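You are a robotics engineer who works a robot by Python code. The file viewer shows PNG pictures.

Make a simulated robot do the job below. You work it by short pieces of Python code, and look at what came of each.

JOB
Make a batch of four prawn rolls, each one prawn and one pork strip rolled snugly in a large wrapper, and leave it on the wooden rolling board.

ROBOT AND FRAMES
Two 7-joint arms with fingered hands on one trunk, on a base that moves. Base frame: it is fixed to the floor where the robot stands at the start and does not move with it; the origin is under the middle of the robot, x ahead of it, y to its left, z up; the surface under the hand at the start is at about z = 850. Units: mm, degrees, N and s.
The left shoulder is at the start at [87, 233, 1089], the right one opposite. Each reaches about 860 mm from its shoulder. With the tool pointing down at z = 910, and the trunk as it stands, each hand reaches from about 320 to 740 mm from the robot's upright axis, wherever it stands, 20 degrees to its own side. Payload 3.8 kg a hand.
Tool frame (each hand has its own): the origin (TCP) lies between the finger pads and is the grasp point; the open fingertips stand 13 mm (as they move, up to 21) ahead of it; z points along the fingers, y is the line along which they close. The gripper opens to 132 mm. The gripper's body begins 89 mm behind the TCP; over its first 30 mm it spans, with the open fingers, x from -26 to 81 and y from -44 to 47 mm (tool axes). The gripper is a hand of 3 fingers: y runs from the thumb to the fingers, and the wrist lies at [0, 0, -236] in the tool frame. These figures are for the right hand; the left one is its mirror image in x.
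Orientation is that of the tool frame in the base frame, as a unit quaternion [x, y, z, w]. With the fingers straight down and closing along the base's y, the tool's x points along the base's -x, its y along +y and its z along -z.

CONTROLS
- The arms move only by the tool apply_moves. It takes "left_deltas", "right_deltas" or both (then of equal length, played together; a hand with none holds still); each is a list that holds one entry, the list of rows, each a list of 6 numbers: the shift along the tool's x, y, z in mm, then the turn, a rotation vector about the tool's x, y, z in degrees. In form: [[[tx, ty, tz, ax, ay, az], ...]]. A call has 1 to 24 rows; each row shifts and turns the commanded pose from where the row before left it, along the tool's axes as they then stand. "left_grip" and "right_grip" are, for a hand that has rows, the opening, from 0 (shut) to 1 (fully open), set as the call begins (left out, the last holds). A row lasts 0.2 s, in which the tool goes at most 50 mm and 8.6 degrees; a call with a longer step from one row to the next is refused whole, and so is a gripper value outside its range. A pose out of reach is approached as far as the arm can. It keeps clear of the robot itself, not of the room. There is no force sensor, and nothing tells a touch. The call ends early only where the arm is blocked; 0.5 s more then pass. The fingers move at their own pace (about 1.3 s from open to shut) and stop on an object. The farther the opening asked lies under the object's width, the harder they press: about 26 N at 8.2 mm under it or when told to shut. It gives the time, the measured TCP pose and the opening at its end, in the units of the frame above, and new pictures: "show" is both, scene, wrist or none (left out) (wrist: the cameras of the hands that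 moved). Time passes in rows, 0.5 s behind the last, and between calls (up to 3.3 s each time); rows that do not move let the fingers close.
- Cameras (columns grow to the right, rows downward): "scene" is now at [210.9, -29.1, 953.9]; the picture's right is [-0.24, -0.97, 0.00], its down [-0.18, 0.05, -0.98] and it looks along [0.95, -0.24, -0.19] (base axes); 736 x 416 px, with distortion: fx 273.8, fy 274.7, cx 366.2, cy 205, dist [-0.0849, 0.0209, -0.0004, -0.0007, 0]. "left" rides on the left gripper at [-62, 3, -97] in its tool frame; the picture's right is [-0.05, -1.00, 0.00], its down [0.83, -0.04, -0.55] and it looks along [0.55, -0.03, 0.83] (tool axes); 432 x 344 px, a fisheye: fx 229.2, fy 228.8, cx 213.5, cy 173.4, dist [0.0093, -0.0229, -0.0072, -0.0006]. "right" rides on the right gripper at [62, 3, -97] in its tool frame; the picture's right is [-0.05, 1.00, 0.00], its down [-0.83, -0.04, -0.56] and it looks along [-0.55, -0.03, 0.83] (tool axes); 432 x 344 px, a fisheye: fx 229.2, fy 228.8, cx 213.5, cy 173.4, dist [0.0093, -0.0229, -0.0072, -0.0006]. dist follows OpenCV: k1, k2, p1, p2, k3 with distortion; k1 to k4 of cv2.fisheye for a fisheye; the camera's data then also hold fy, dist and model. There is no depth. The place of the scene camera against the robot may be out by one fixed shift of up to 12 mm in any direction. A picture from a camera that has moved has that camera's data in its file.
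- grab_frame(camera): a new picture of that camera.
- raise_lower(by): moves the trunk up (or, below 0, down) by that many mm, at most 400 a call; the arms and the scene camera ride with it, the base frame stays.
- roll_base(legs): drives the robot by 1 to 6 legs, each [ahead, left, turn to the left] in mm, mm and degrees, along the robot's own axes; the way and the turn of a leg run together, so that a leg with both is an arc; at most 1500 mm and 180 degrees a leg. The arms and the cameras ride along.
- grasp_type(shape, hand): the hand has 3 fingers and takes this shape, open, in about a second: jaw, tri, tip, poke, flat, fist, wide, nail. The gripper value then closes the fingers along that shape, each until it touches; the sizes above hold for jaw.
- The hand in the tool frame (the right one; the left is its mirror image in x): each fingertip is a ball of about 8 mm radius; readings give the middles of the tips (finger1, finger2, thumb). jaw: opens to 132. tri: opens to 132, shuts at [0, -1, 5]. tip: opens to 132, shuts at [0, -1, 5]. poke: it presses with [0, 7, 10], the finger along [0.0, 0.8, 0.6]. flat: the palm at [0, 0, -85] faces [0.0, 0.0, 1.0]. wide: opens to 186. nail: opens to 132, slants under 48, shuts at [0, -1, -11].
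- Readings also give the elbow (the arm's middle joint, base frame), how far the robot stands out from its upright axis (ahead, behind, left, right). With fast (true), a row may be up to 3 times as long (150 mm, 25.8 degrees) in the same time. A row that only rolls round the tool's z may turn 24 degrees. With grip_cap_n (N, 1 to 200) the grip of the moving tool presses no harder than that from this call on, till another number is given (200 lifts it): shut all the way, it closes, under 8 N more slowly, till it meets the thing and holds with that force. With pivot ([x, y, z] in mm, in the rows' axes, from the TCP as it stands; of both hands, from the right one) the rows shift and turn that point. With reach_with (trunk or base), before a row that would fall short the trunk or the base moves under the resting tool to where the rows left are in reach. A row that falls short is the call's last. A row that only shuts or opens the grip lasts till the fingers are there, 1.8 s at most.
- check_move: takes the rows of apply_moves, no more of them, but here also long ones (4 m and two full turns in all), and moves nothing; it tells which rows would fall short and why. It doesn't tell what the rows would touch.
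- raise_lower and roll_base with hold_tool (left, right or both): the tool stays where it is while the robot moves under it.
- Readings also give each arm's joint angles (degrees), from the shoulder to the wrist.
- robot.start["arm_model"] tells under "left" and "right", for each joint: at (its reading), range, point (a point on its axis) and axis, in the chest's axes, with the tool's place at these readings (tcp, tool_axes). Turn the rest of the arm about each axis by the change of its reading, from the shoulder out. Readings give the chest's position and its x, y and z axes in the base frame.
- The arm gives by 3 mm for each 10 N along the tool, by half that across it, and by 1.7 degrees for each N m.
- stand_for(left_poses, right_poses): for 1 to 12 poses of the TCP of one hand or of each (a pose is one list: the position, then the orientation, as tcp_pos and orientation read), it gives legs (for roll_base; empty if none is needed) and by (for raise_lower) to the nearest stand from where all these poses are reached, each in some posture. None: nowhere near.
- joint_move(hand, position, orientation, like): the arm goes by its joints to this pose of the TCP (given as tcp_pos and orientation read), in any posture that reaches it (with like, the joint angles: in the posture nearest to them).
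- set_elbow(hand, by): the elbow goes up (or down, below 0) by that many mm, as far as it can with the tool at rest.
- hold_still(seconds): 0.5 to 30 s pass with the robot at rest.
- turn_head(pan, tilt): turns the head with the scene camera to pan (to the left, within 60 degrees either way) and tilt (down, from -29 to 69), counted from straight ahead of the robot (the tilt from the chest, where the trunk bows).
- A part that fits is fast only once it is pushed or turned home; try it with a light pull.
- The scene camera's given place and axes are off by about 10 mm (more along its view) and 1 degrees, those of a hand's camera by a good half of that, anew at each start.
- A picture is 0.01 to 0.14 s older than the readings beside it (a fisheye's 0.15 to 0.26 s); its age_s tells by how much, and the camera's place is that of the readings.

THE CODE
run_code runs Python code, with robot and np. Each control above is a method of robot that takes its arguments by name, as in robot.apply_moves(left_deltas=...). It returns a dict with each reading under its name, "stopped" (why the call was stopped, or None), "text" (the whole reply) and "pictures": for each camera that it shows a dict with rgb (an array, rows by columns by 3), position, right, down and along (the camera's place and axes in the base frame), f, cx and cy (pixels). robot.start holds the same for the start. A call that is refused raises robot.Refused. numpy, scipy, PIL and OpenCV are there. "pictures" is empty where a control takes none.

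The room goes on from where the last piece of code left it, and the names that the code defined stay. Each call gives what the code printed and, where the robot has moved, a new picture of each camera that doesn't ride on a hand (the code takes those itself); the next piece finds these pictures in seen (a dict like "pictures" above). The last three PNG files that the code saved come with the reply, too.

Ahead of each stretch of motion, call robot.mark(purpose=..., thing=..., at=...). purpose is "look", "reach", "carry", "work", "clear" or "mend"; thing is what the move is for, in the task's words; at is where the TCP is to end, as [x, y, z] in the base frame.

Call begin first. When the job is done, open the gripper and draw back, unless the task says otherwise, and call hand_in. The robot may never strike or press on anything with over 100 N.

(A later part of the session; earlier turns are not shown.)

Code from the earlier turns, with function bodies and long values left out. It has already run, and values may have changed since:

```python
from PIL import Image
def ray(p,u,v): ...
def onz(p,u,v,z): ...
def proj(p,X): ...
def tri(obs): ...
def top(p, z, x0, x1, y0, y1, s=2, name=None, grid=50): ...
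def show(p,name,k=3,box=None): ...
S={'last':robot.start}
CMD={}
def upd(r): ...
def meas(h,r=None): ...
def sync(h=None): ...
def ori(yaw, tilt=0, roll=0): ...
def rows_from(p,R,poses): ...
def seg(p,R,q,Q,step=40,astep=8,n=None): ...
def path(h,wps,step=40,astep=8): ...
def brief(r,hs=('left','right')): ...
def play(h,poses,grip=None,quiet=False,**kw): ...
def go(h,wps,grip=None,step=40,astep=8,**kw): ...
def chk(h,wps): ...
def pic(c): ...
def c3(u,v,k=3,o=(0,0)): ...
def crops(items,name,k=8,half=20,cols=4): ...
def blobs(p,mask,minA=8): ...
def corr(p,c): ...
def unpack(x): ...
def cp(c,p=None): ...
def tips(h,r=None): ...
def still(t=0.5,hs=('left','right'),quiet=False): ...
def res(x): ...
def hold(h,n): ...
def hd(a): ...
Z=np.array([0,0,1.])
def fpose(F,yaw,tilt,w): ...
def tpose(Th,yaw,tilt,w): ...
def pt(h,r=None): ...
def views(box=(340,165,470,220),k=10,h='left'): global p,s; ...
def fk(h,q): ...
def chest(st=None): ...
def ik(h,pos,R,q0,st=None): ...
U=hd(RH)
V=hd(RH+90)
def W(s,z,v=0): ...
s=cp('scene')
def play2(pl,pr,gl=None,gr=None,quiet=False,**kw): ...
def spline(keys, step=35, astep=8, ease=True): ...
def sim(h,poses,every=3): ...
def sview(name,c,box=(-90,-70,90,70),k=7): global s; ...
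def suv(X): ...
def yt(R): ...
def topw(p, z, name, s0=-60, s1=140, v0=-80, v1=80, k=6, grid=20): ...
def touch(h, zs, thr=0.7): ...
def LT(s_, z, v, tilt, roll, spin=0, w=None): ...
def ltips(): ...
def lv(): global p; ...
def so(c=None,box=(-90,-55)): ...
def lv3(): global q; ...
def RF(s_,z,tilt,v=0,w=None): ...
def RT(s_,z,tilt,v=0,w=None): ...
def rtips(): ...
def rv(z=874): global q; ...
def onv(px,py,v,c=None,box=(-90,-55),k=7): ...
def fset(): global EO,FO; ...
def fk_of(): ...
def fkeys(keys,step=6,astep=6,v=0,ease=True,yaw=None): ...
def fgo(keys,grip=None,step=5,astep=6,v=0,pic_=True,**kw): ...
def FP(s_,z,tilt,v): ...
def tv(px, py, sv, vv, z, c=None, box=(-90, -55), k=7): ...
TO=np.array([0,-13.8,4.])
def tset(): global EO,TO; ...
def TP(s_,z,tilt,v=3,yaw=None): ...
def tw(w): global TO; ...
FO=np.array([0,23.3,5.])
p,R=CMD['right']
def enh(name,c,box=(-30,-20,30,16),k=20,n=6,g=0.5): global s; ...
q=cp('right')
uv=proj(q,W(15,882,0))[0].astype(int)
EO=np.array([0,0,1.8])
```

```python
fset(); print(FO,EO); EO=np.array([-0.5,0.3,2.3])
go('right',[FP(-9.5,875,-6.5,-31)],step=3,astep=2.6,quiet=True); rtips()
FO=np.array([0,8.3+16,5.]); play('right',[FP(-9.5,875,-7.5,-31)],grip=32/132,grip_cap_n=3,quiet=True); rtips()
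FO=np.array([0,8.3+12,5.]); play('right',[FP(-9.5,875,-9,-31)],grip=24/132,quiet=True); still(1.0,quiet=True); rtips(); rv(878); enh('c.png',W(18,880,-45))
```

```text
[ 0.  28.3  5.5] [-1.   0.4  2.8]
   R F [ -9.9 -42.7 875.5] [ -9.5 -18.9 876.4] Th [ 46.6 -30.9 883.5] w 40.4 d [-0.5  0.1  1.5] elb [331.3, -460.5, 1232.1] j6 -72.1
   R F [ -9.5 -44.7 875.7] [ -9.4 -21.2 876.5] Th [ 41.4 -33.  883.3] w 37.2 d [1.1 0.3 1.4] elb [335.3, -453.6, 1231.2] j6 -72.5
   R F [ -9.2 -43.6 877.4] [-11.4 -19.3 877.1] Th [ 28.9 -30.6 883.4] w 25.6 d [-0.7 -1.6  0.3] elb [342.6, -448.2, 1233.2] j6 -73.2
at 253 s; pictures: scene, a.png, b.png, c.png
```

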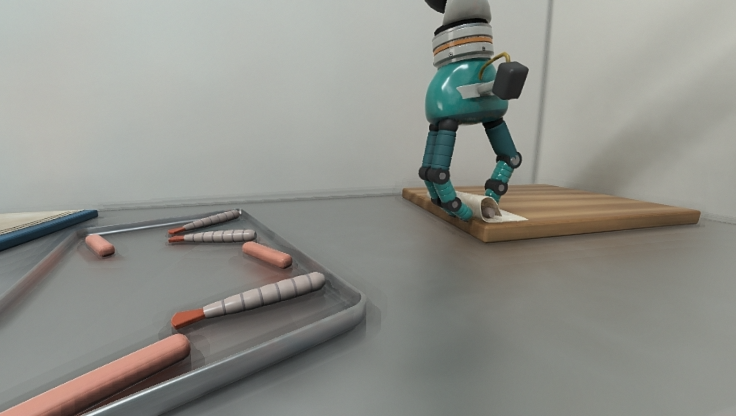

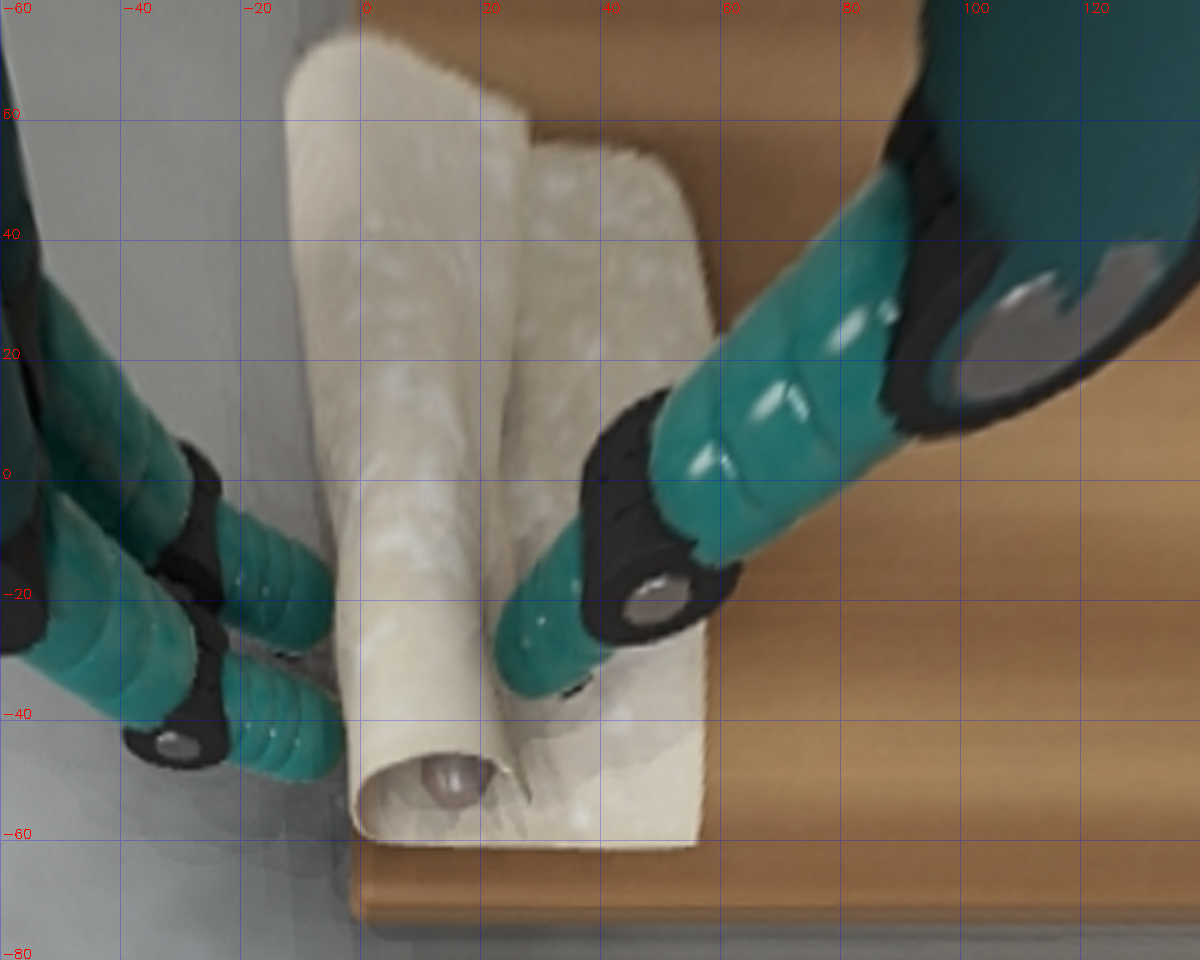

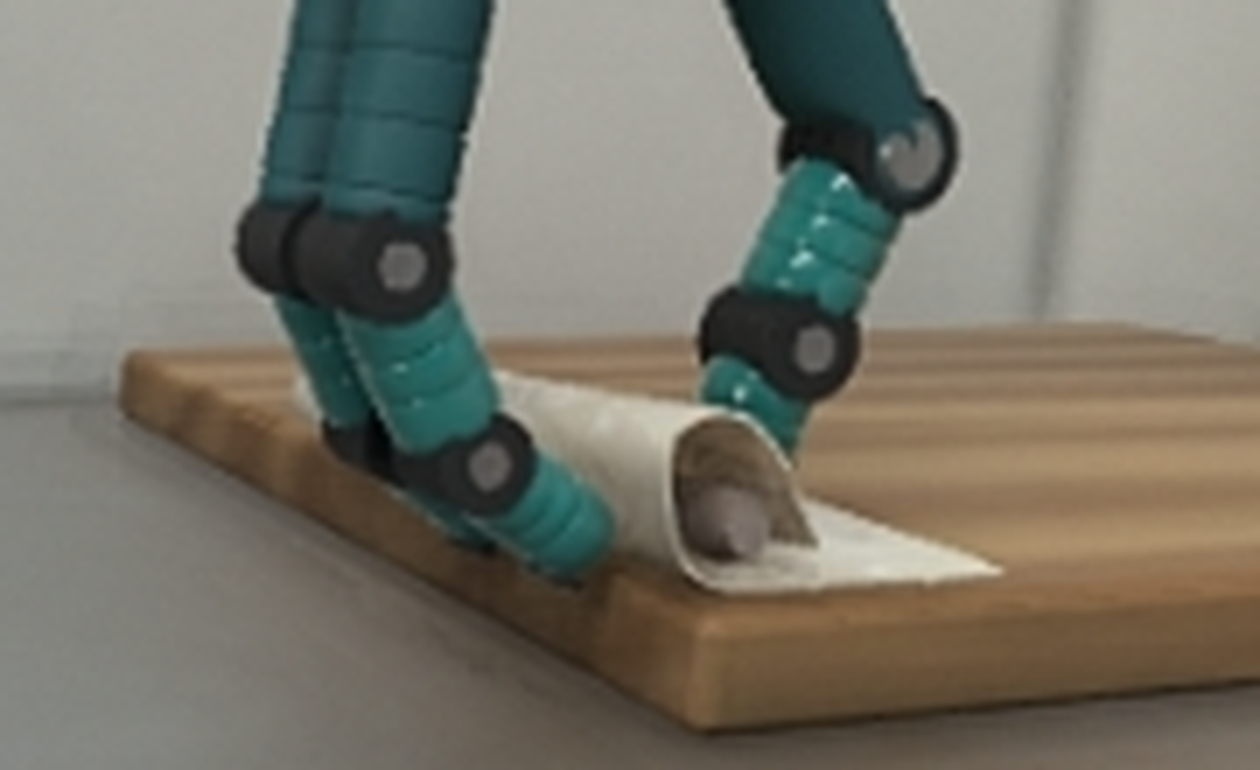

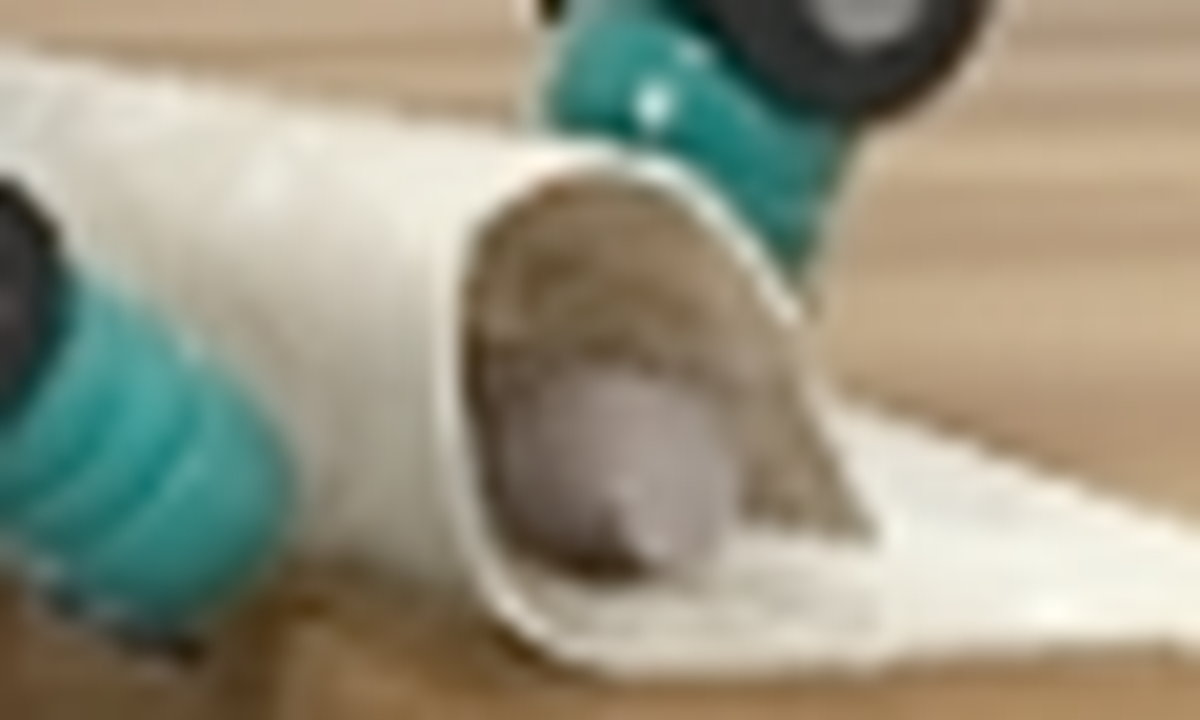

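```python
robot.mark(purpose='work',thing='roll: tip the pork over the prawn',at=list(map(float,W(20,886,-8))))
EO=np.array([-0.5,-0.3,1.8]); tw(35)
play('right',[TP(35,883,-10,-31),TP(36.5,883,-14,-28),TP(36.5,882.5,-18,-21),TP(36.5,882,-19,-14),TP(36.5,882,-19,-8)],grip=35/132,grip_cap_n=200,quiet=True); rtips(); sview('c.png',W(30,890),(-90,-55,90,55))
tw(26)
play('right',[TP(32,882,-21,-8),TP(32,881.7,-18,-8),TP(32.5,881.5,-14,-8),TP(33,881.5,-10,-8),TP(34,881.5,-6,-8),TP(36,881.5,-2,-8),TP(39,881.5,2,-8)],grip=26/132,grip_cap_n=3,quiet=True); still(0.5,quiet=True); rtips(); rv(882)
```

```text
R F [-10.6 -22.4 864.1] [-10.3   2.5 863.5] Th [ 38.2  -8.9 880.9] w 34.4 d [1.1 0.7 2.6] elb [376.8, -404.6, 1234.3] j6 -77.7
   R F [ -2.9 -17.7 881.6] [ -1.8   5.8 881.8] Th [ 37.3  -5.4 881.9] w 24.9 d [-2.6 -0.1  2.2] elb [323.6, -475.1, 1218.9] j6 -67.9
at 257 s; pictures: scene, c.png, a.png, b.png
```

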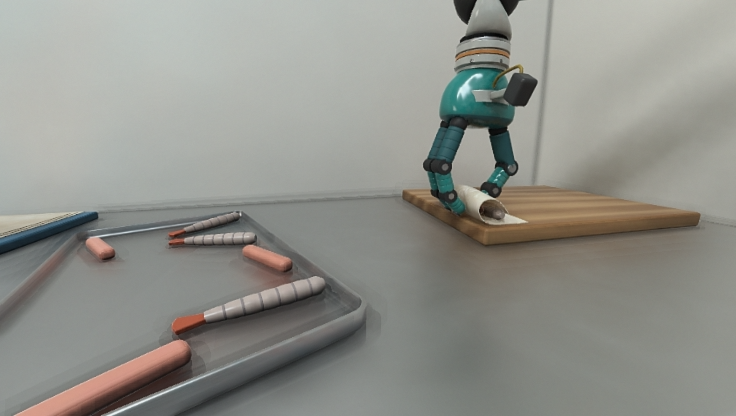

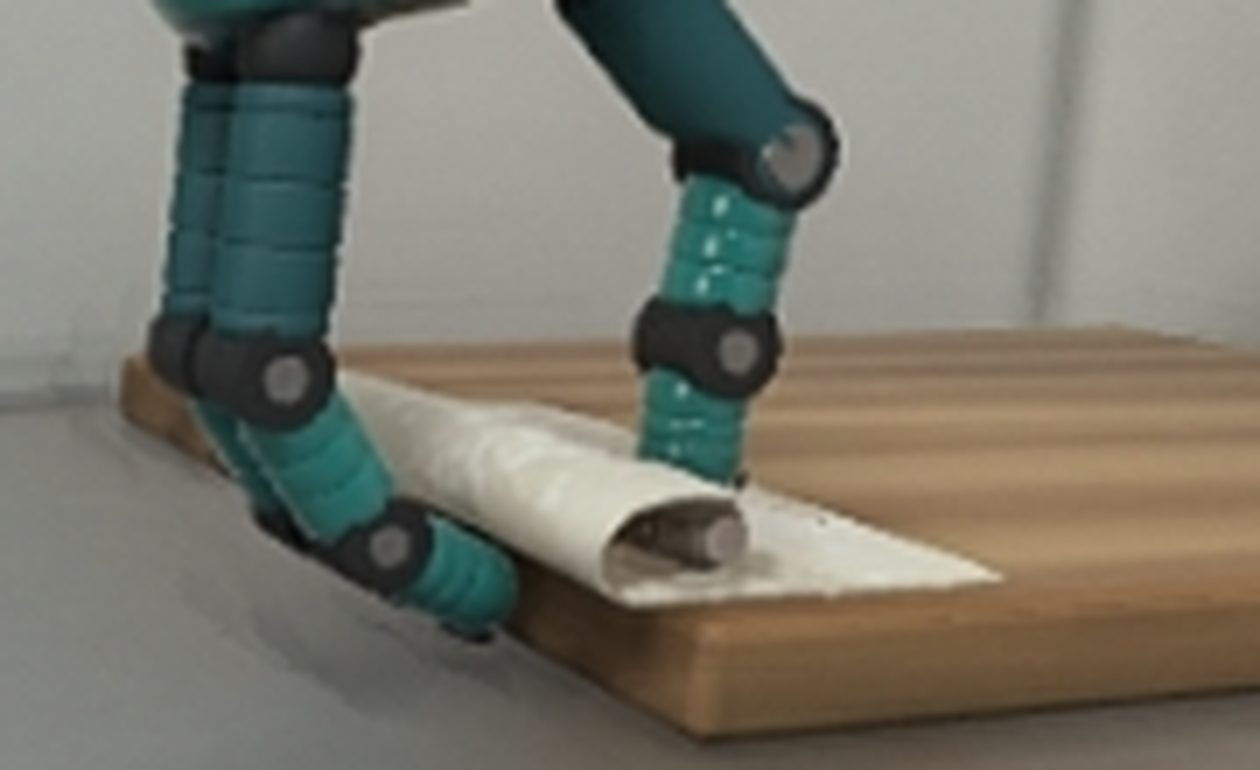

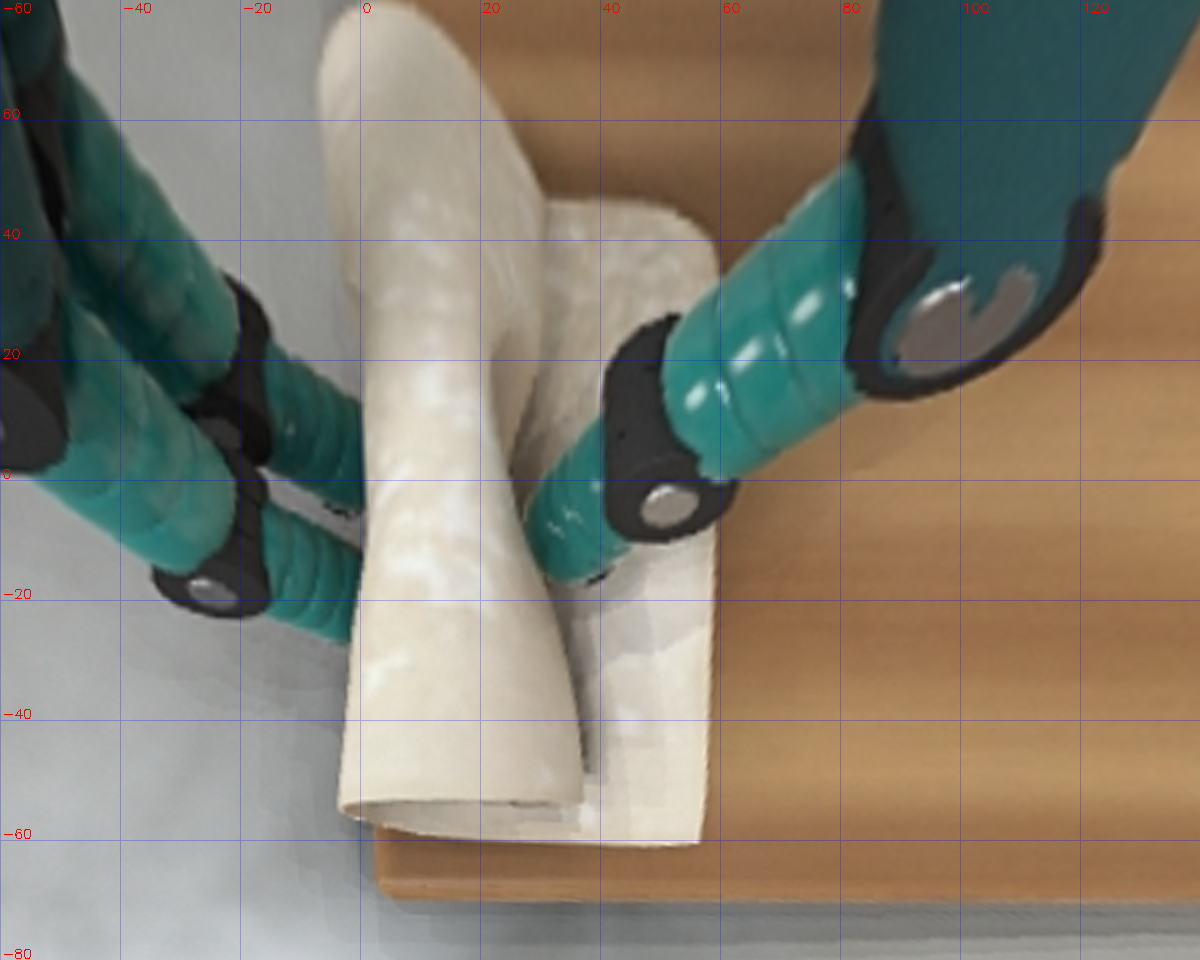

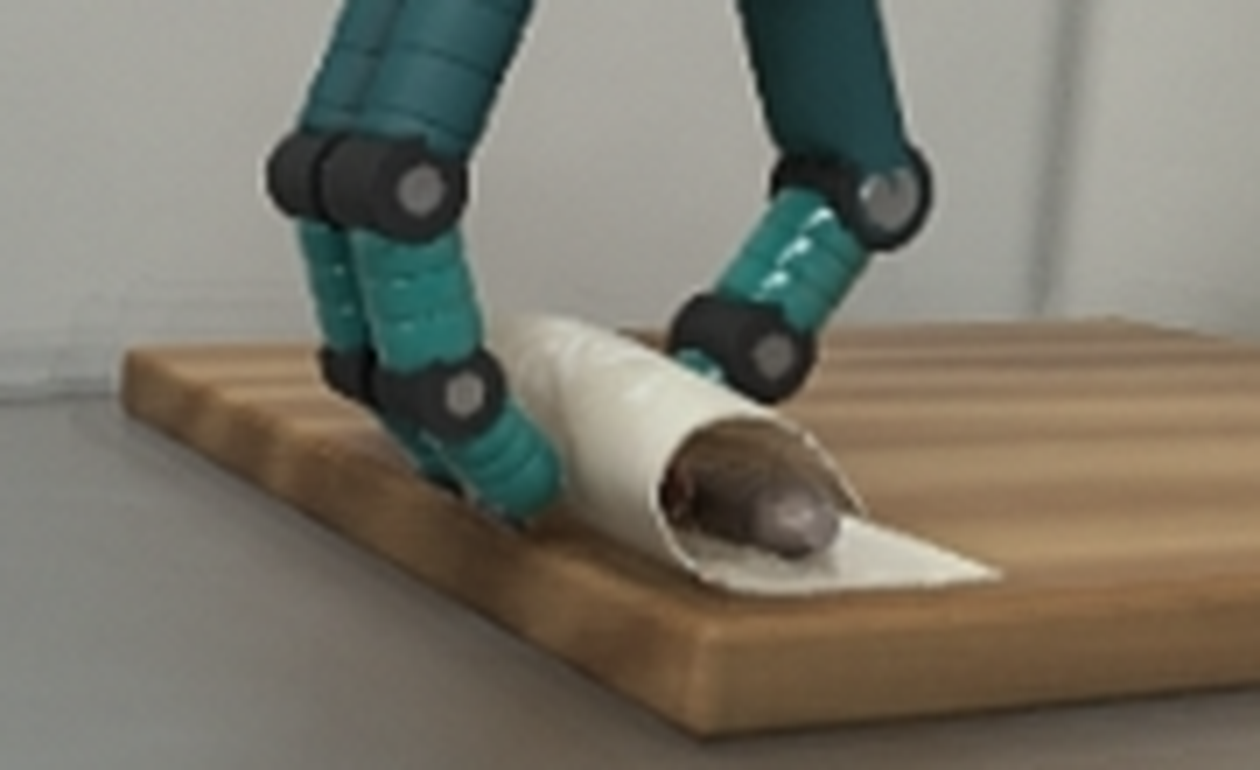

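```python
robot.mark(purpose='mend',thing='wrapper with filling: back onto the board',at=list(map(float,W(50,884,-5))))
tset(); print(TO,EO); tw(32)
play('right',[TP(43,881.5,1,-5),TP(43,880,0.5,-5),TP(43,878.8,0.5,-5)],grip=32/132,grip_cap_n=200,quiet=True); rtips()
p,R=CMD['right']; z=suv(tips('right')[2])[2]; dz=np.clip(879.2-z,-1.5,1); print(dz)
go('right',[(p+Z*dz+U*0.5,R),(p+Z*dz+U*14,R)],step=3.5,quiet=True); rtips(); rv(878)
```

```text
[  0.  -20.3   3.1] [-2.7 -0.1  2.2]
   R F [ -6.7 -18.6 879.1] [ -6.9   5.4 878.9] Th [ 40.8  -5.9 879.9] w 31.0 d [-1.7 -1.7  1.3] elb [325.5, -472.9, 1216.1] j6 -68.4
-0.6747554569219574
   R F [  4.7 -18.4 879.2] [  3.8   6.2 878. ] Th [ 54.3  -6.3 879.7] w 33.2 d [-2.1 -4.2  0.3] elb [318.8, -474.7, 1217.1] j6 -69.1
at 260 s; pictures: scene, a.png, b.png
```

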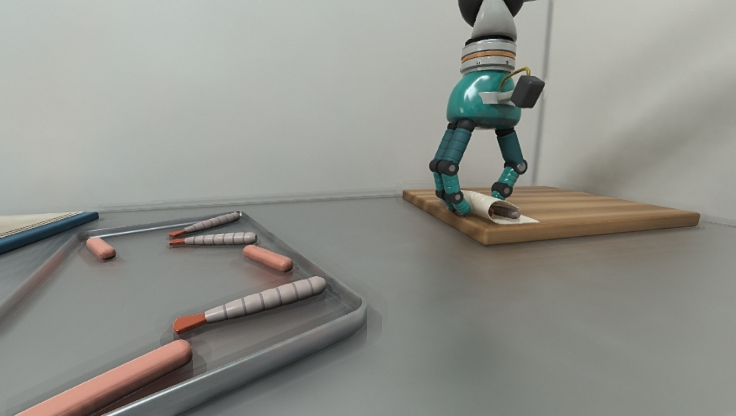

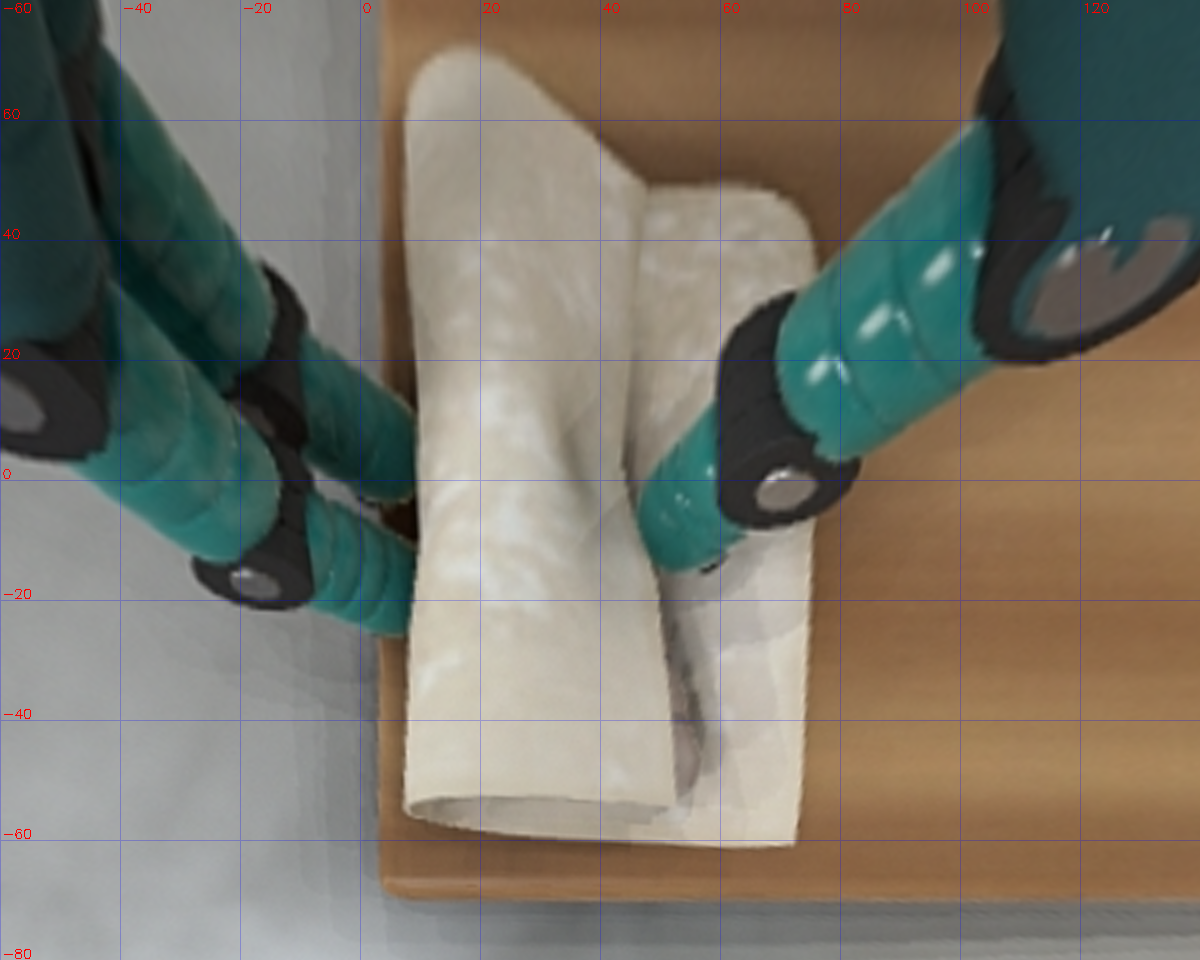

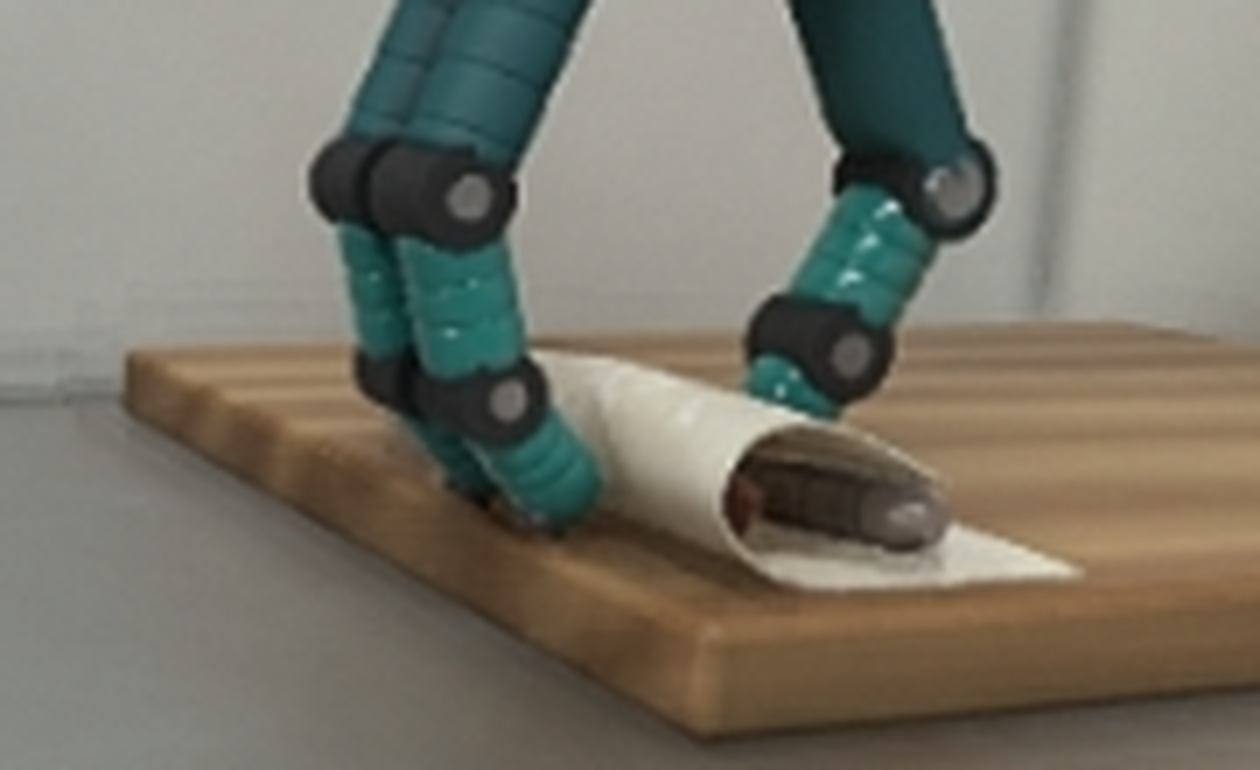

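```python
p,R=CMD['right']
go('right',[(p+Z*0.6+U*31+V*2,R)],step=5,quiet=True); rtips(); rv(878)
```

```text
R F [ 37.6 -16.7 880.1] [ 37.3   7.8 880.7] Th [ 86.   -4.6 881.3] w 32.7 d [-1.5 -2.3 -0.1] elb [300.6, -492.9, 1209.4] j6 -70.7
at 263 s; pictures: scene, a.png, b.png
```

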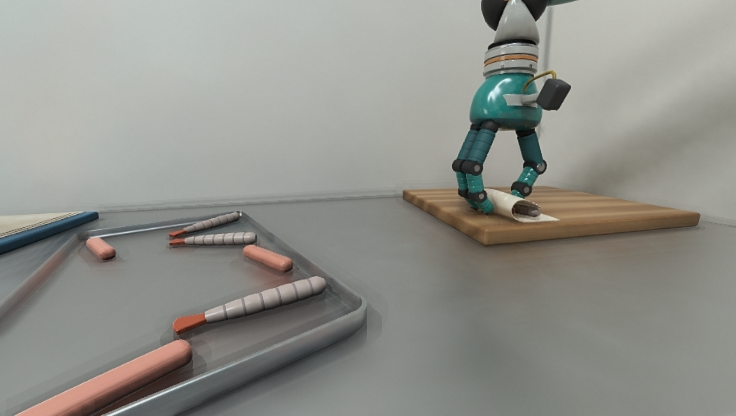

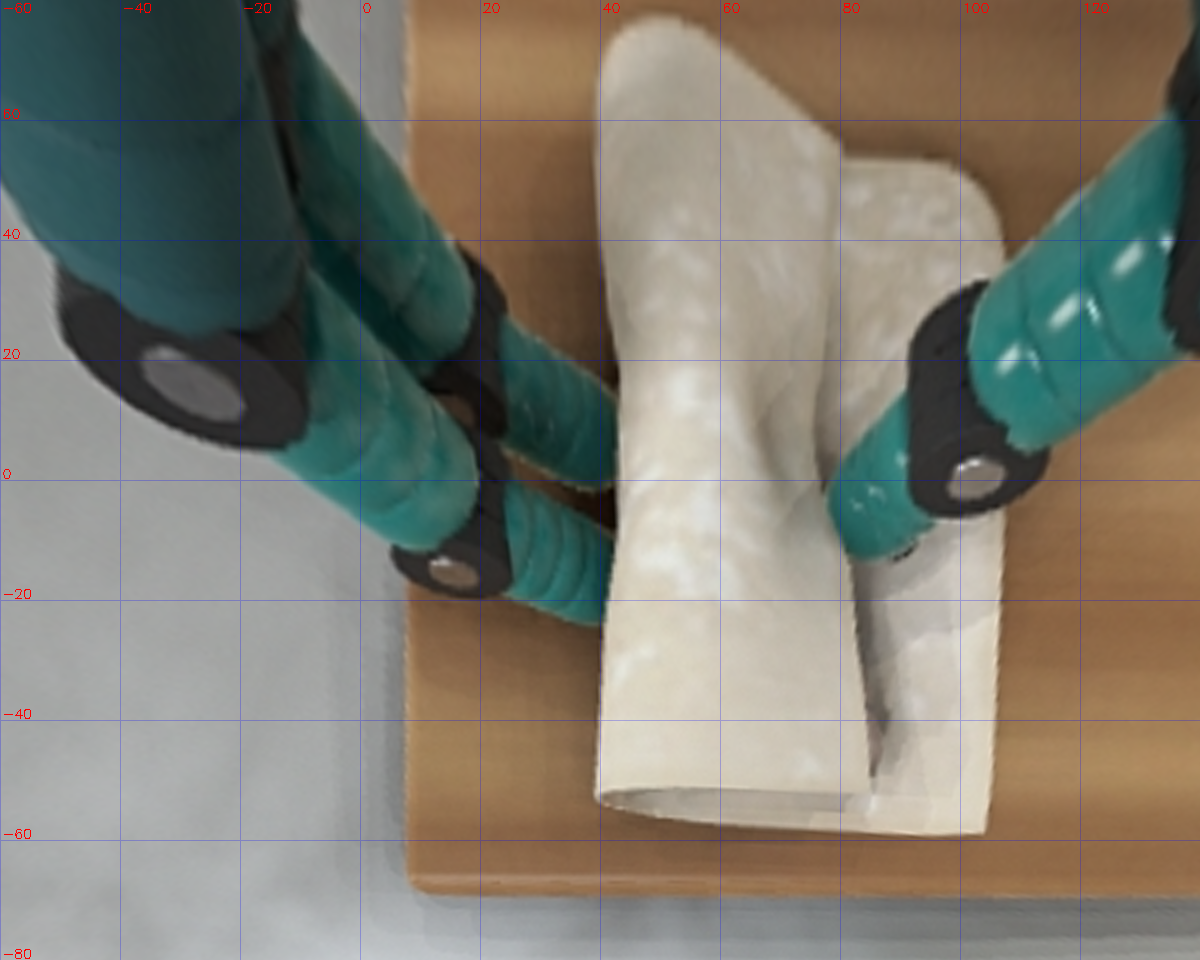

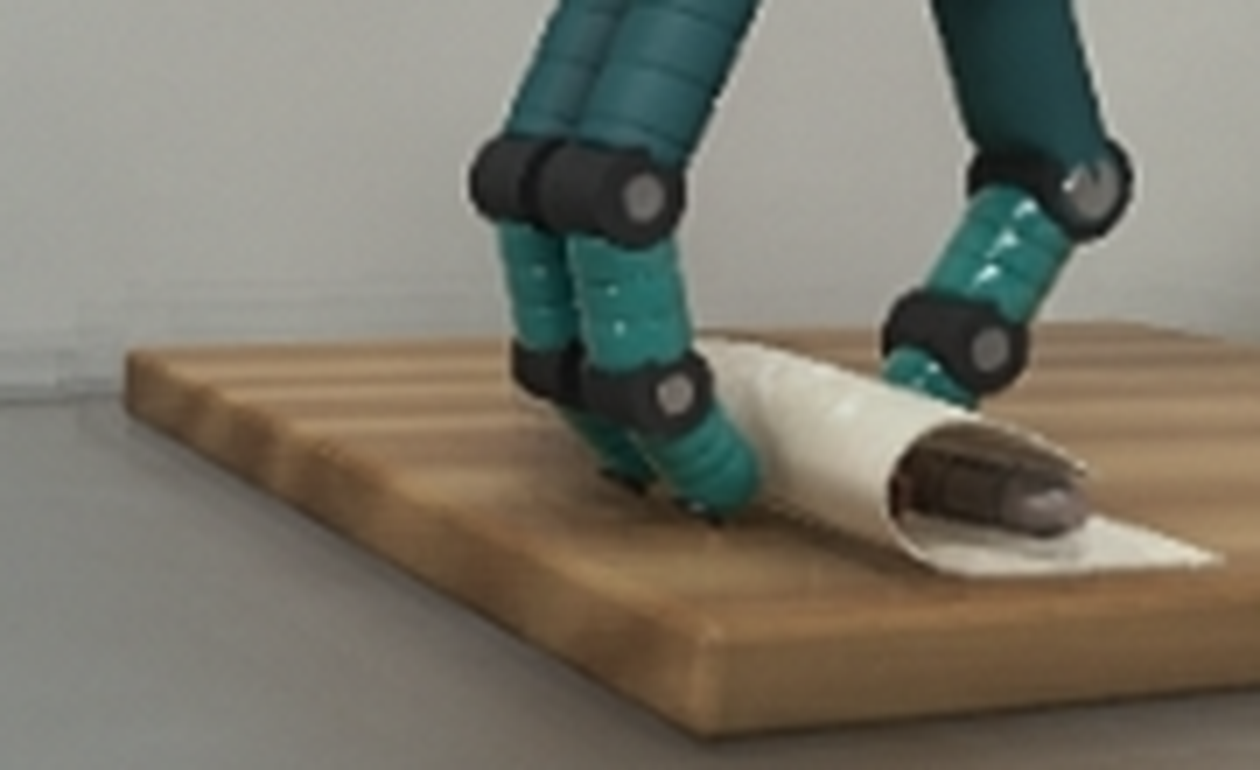

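```python
robot.mark(purpose='mend',thing='wrapper: open the flap again',at=list(map(float,W(0,925,-5))))
EO=np.array([-0.5,-0.5,1.2]); tw(46)
play('right',[TP(91,885,0,-4),TP(91,893,0,-4),TP(87,902,1,-4),TP(77,905,2,-4),TP(69,903,2,-4),TP(66,897,2,-4)],grip=46/132,quiet=True); rtips(); sview('c.png',W(30,890),(-90,-55,90,55))
go('right',[TP(55,895,2,-4),TP(38,894,2,-4),TP(25,896,2,-4)],step=5,quiet=True); rtips(); rv(878)
```

```text
R F [  2.9 -16.7 897.4] [  2.6   7.9 897.2] Th [ 66.6  -4.2 895.9] w 47.3 d [-0.3 -0.8  2.3] elb [310.0, -480.7, 1217.8] j6 -70.9
   R F [-37.5 -16.6 897.1] [-37.8   8.  896.9] Th [ 26.2  -4.  895.6] w 47.3 d [-0.4 -0.2  1.6] elb [333.3, -463.7, 1224.5] j6 -69.0
at 267 s; pictures: scene, c.png, a.png, b.png
```

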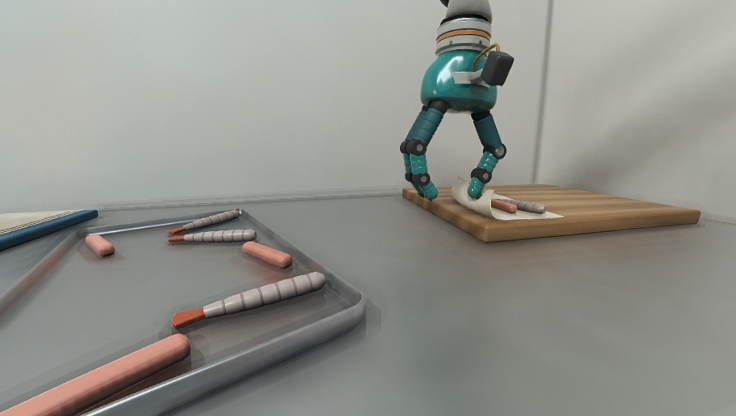

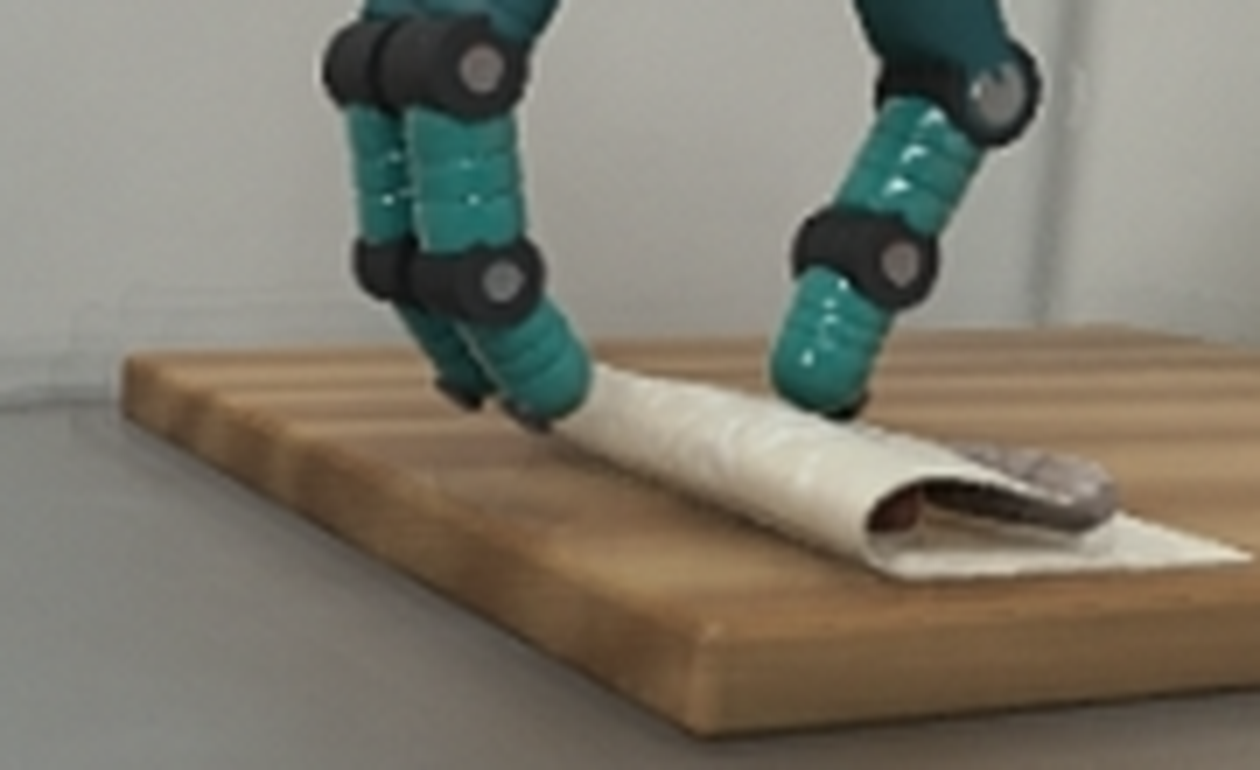

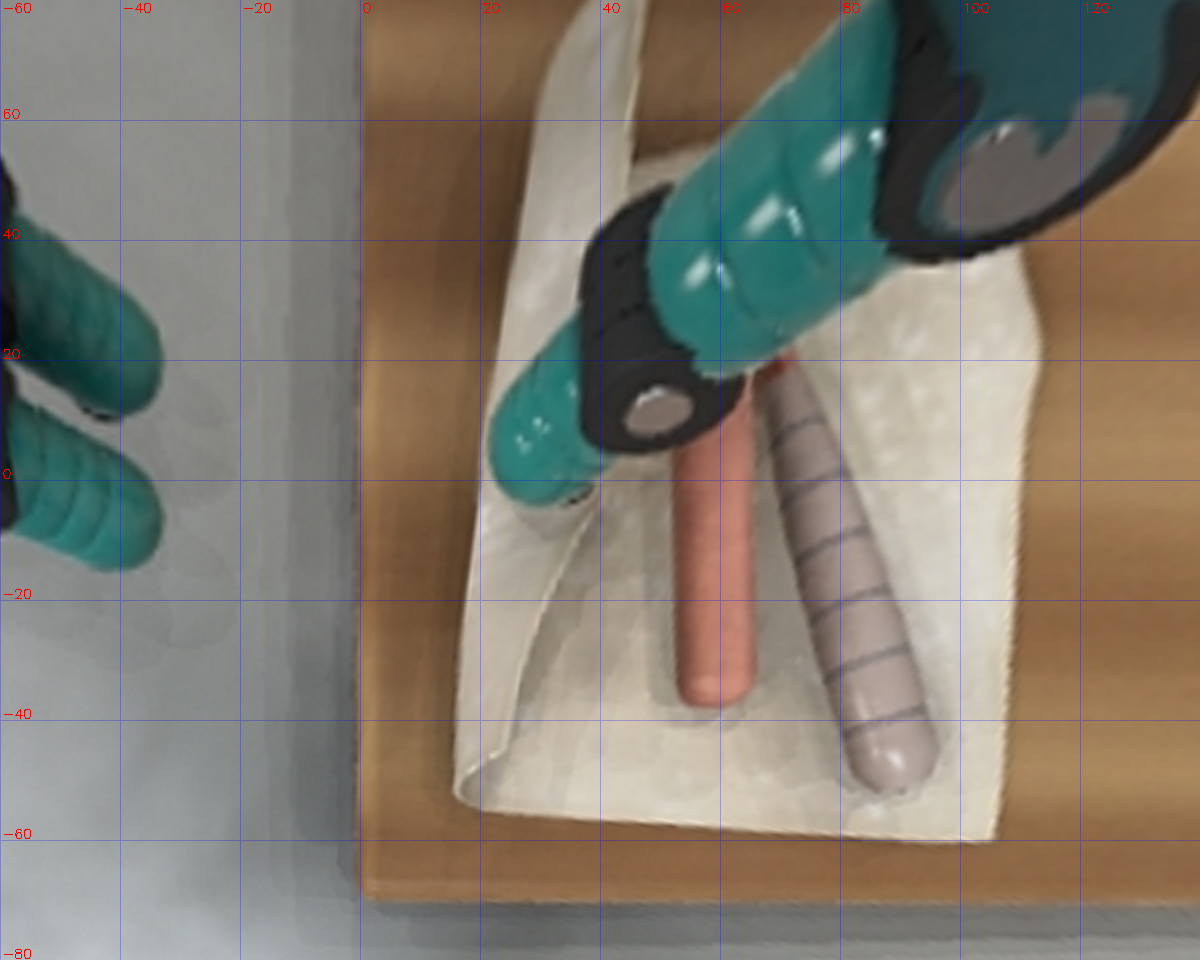

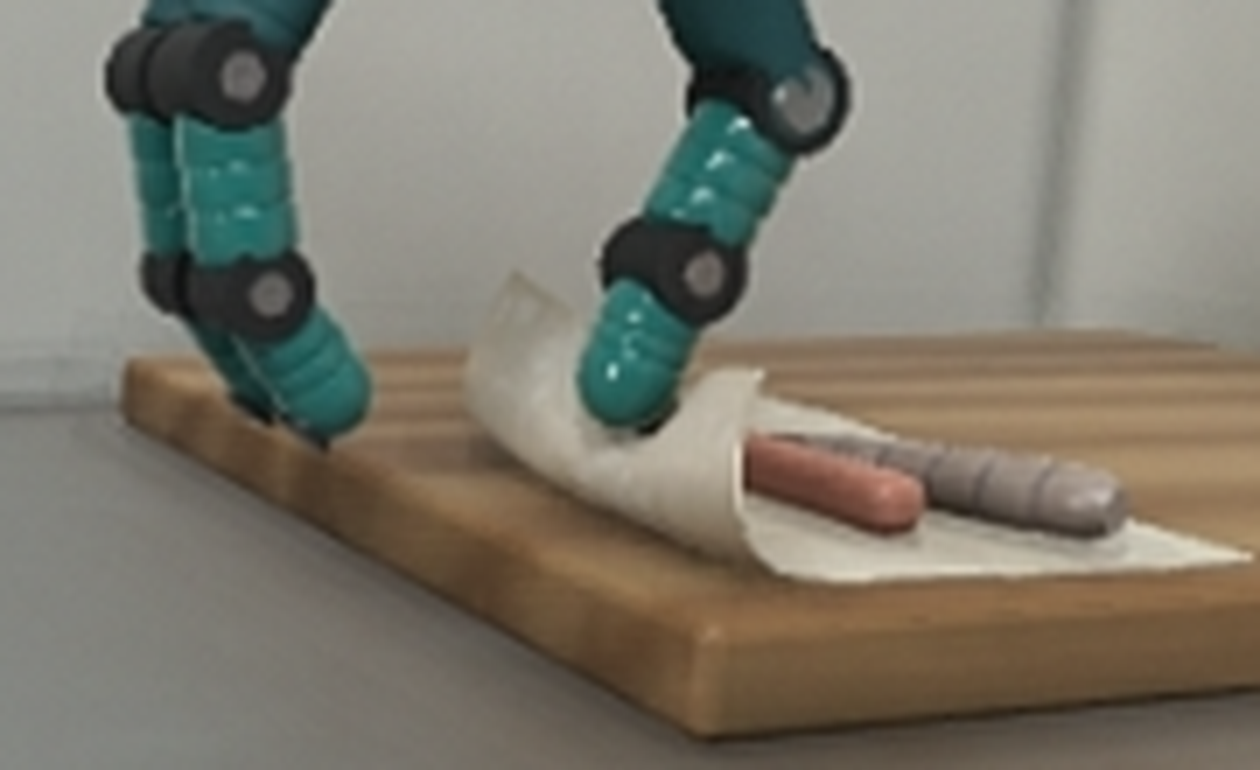

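```python
go('right',[TP(18,899,2,-4),TP(14,908,2,-4),TP(22,924,1,-6),TP(55,930,0,-10),TP(95,918,0,-14)],step=12,quiet=True); still(0.5,quiet=True); rtips(); rv(874); enh('c.png',W(15,875,-10),(-45,-22,45,22),14,4,0.9)
```

```text
R F [ 32.4 -25.6 915.3] [ 32.1  -1.  915. ] Th [ 96.1 -13.  915.9] w 47.3 d [-1.4 -0.1  3.3] elb [290.1, -497.5, 1216.3] j6 -75.9
at 270 s; pictures: scene, a.png, b.png, c.png
```

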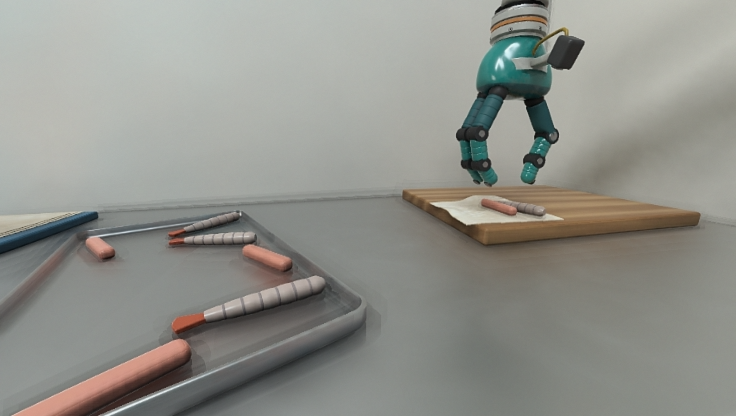

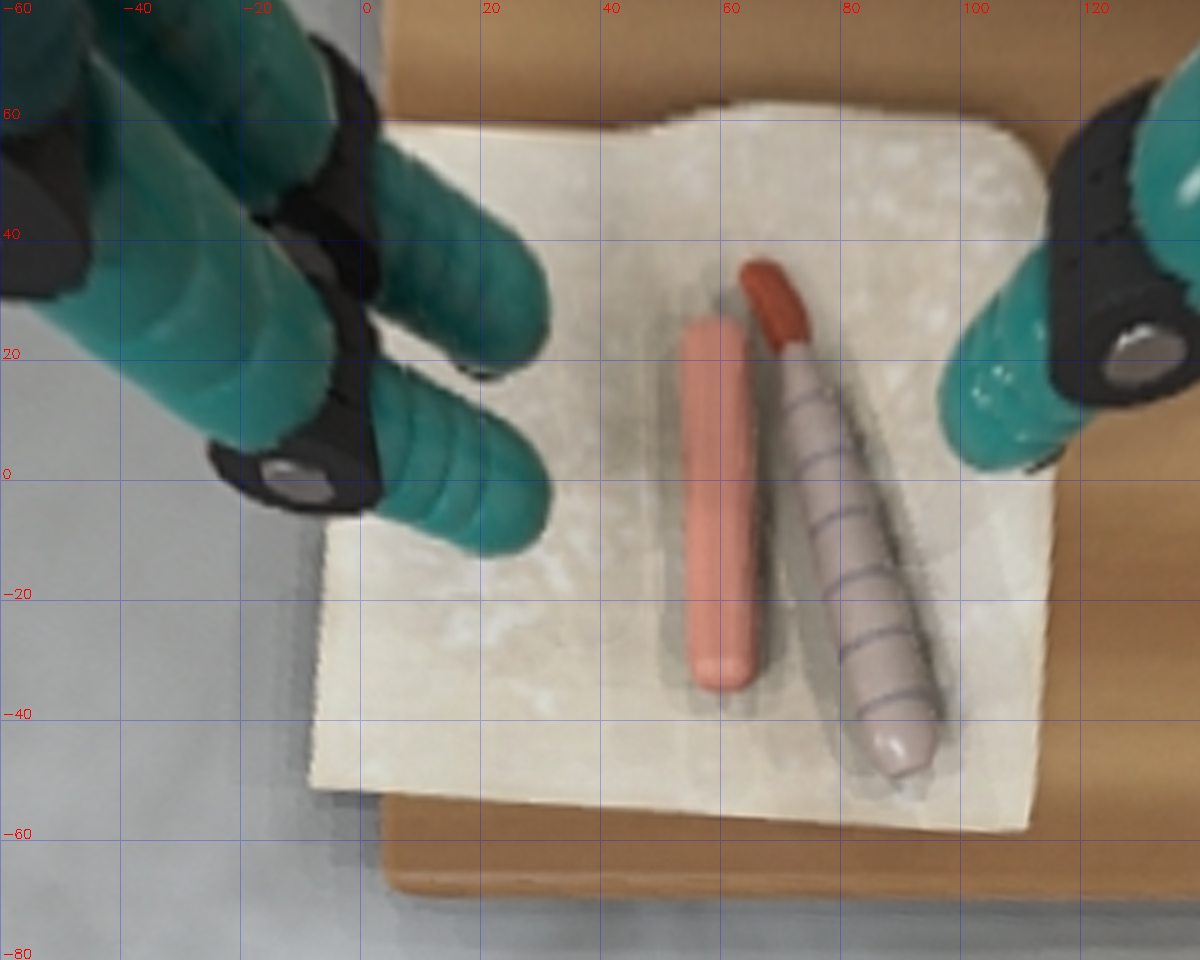

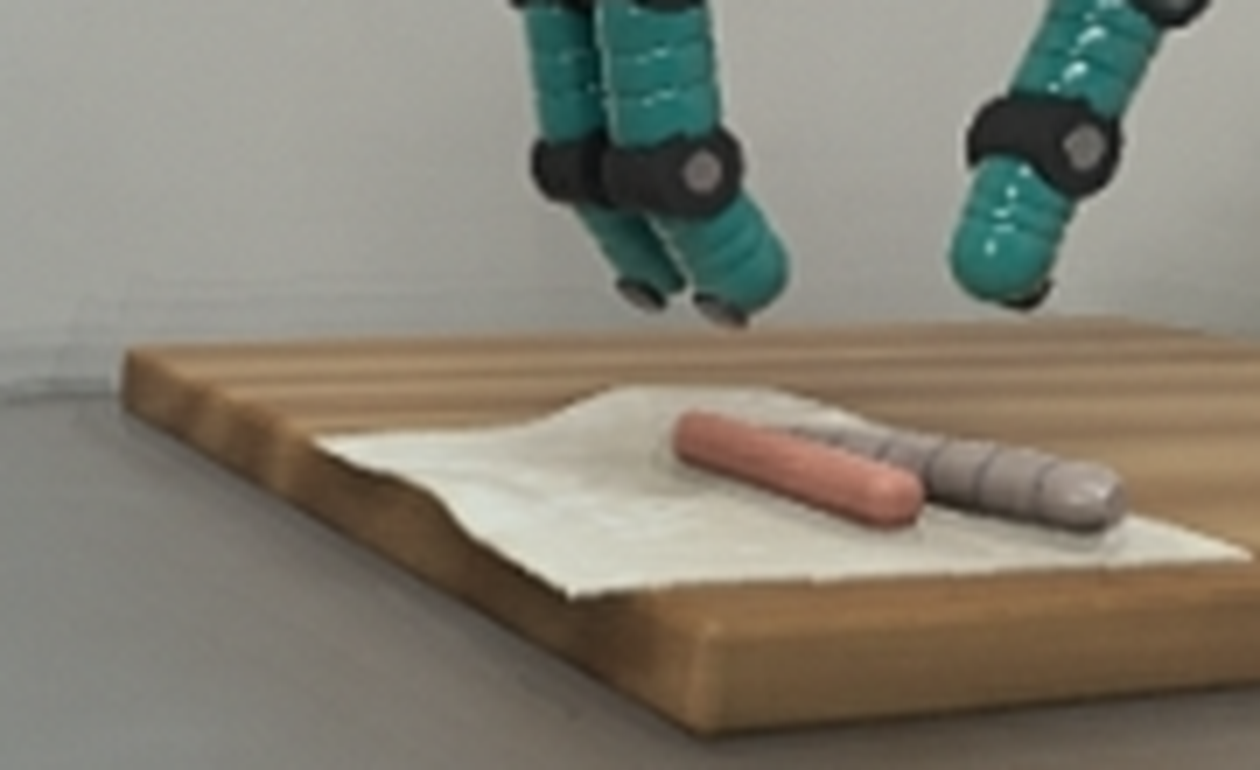

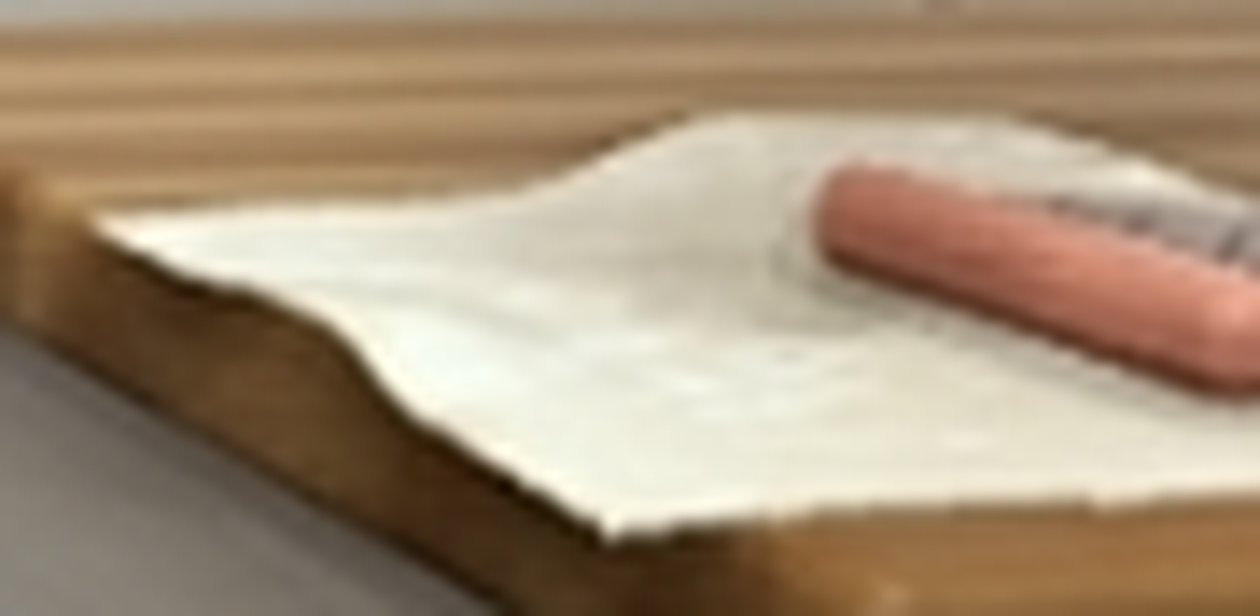

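```python
robot.mark(purpose='mend',thing='prawn: lay it beside the pork',at=list(map(float,W(66,885,-5))))
YW=77.5; EO=np.array([-0.8,0,2.2])
def CP(s_,z,tilt,v,yaw=None): return (W(s_,z,v)+EO,ori(YW if yaw is None else yaw,tilt))
play('right',[CP(68,912,0,-12,79),CP(72,902,-0.5,-11),CP(73,892,-1,-11),CP(73,887,-1,-11),CP(73,885,-1,-11)],grip=42/132,quiet=True); rtips()
play('right',[CP(73-0.45*i,885,-1,-11) for i in range(1,15)],grip=21/132,grip_cap_n=2.5,quiet=True); rtips(); rv(874)
```

```text
R F [ 43.8 -22.2 880. ] [ 44.7   2.4 879.9] Th [101.9 -12.8 881.9] w 42.1 d [-0.5 -0.3  2.3] elb [295.3, -496.1, 1212.6] j6 -71.2
   R F [ 47.4 -22.7 880.2] [ 49.5   1.6 880.2] Th [ 86.1 -12.1 881. ] w 21.0 d [-0.4  0.2  2.1] elb [296.7, -491.4, 1209.5] j6 -71.1
at 275 s; pictures: scene, a.png, b.png
```

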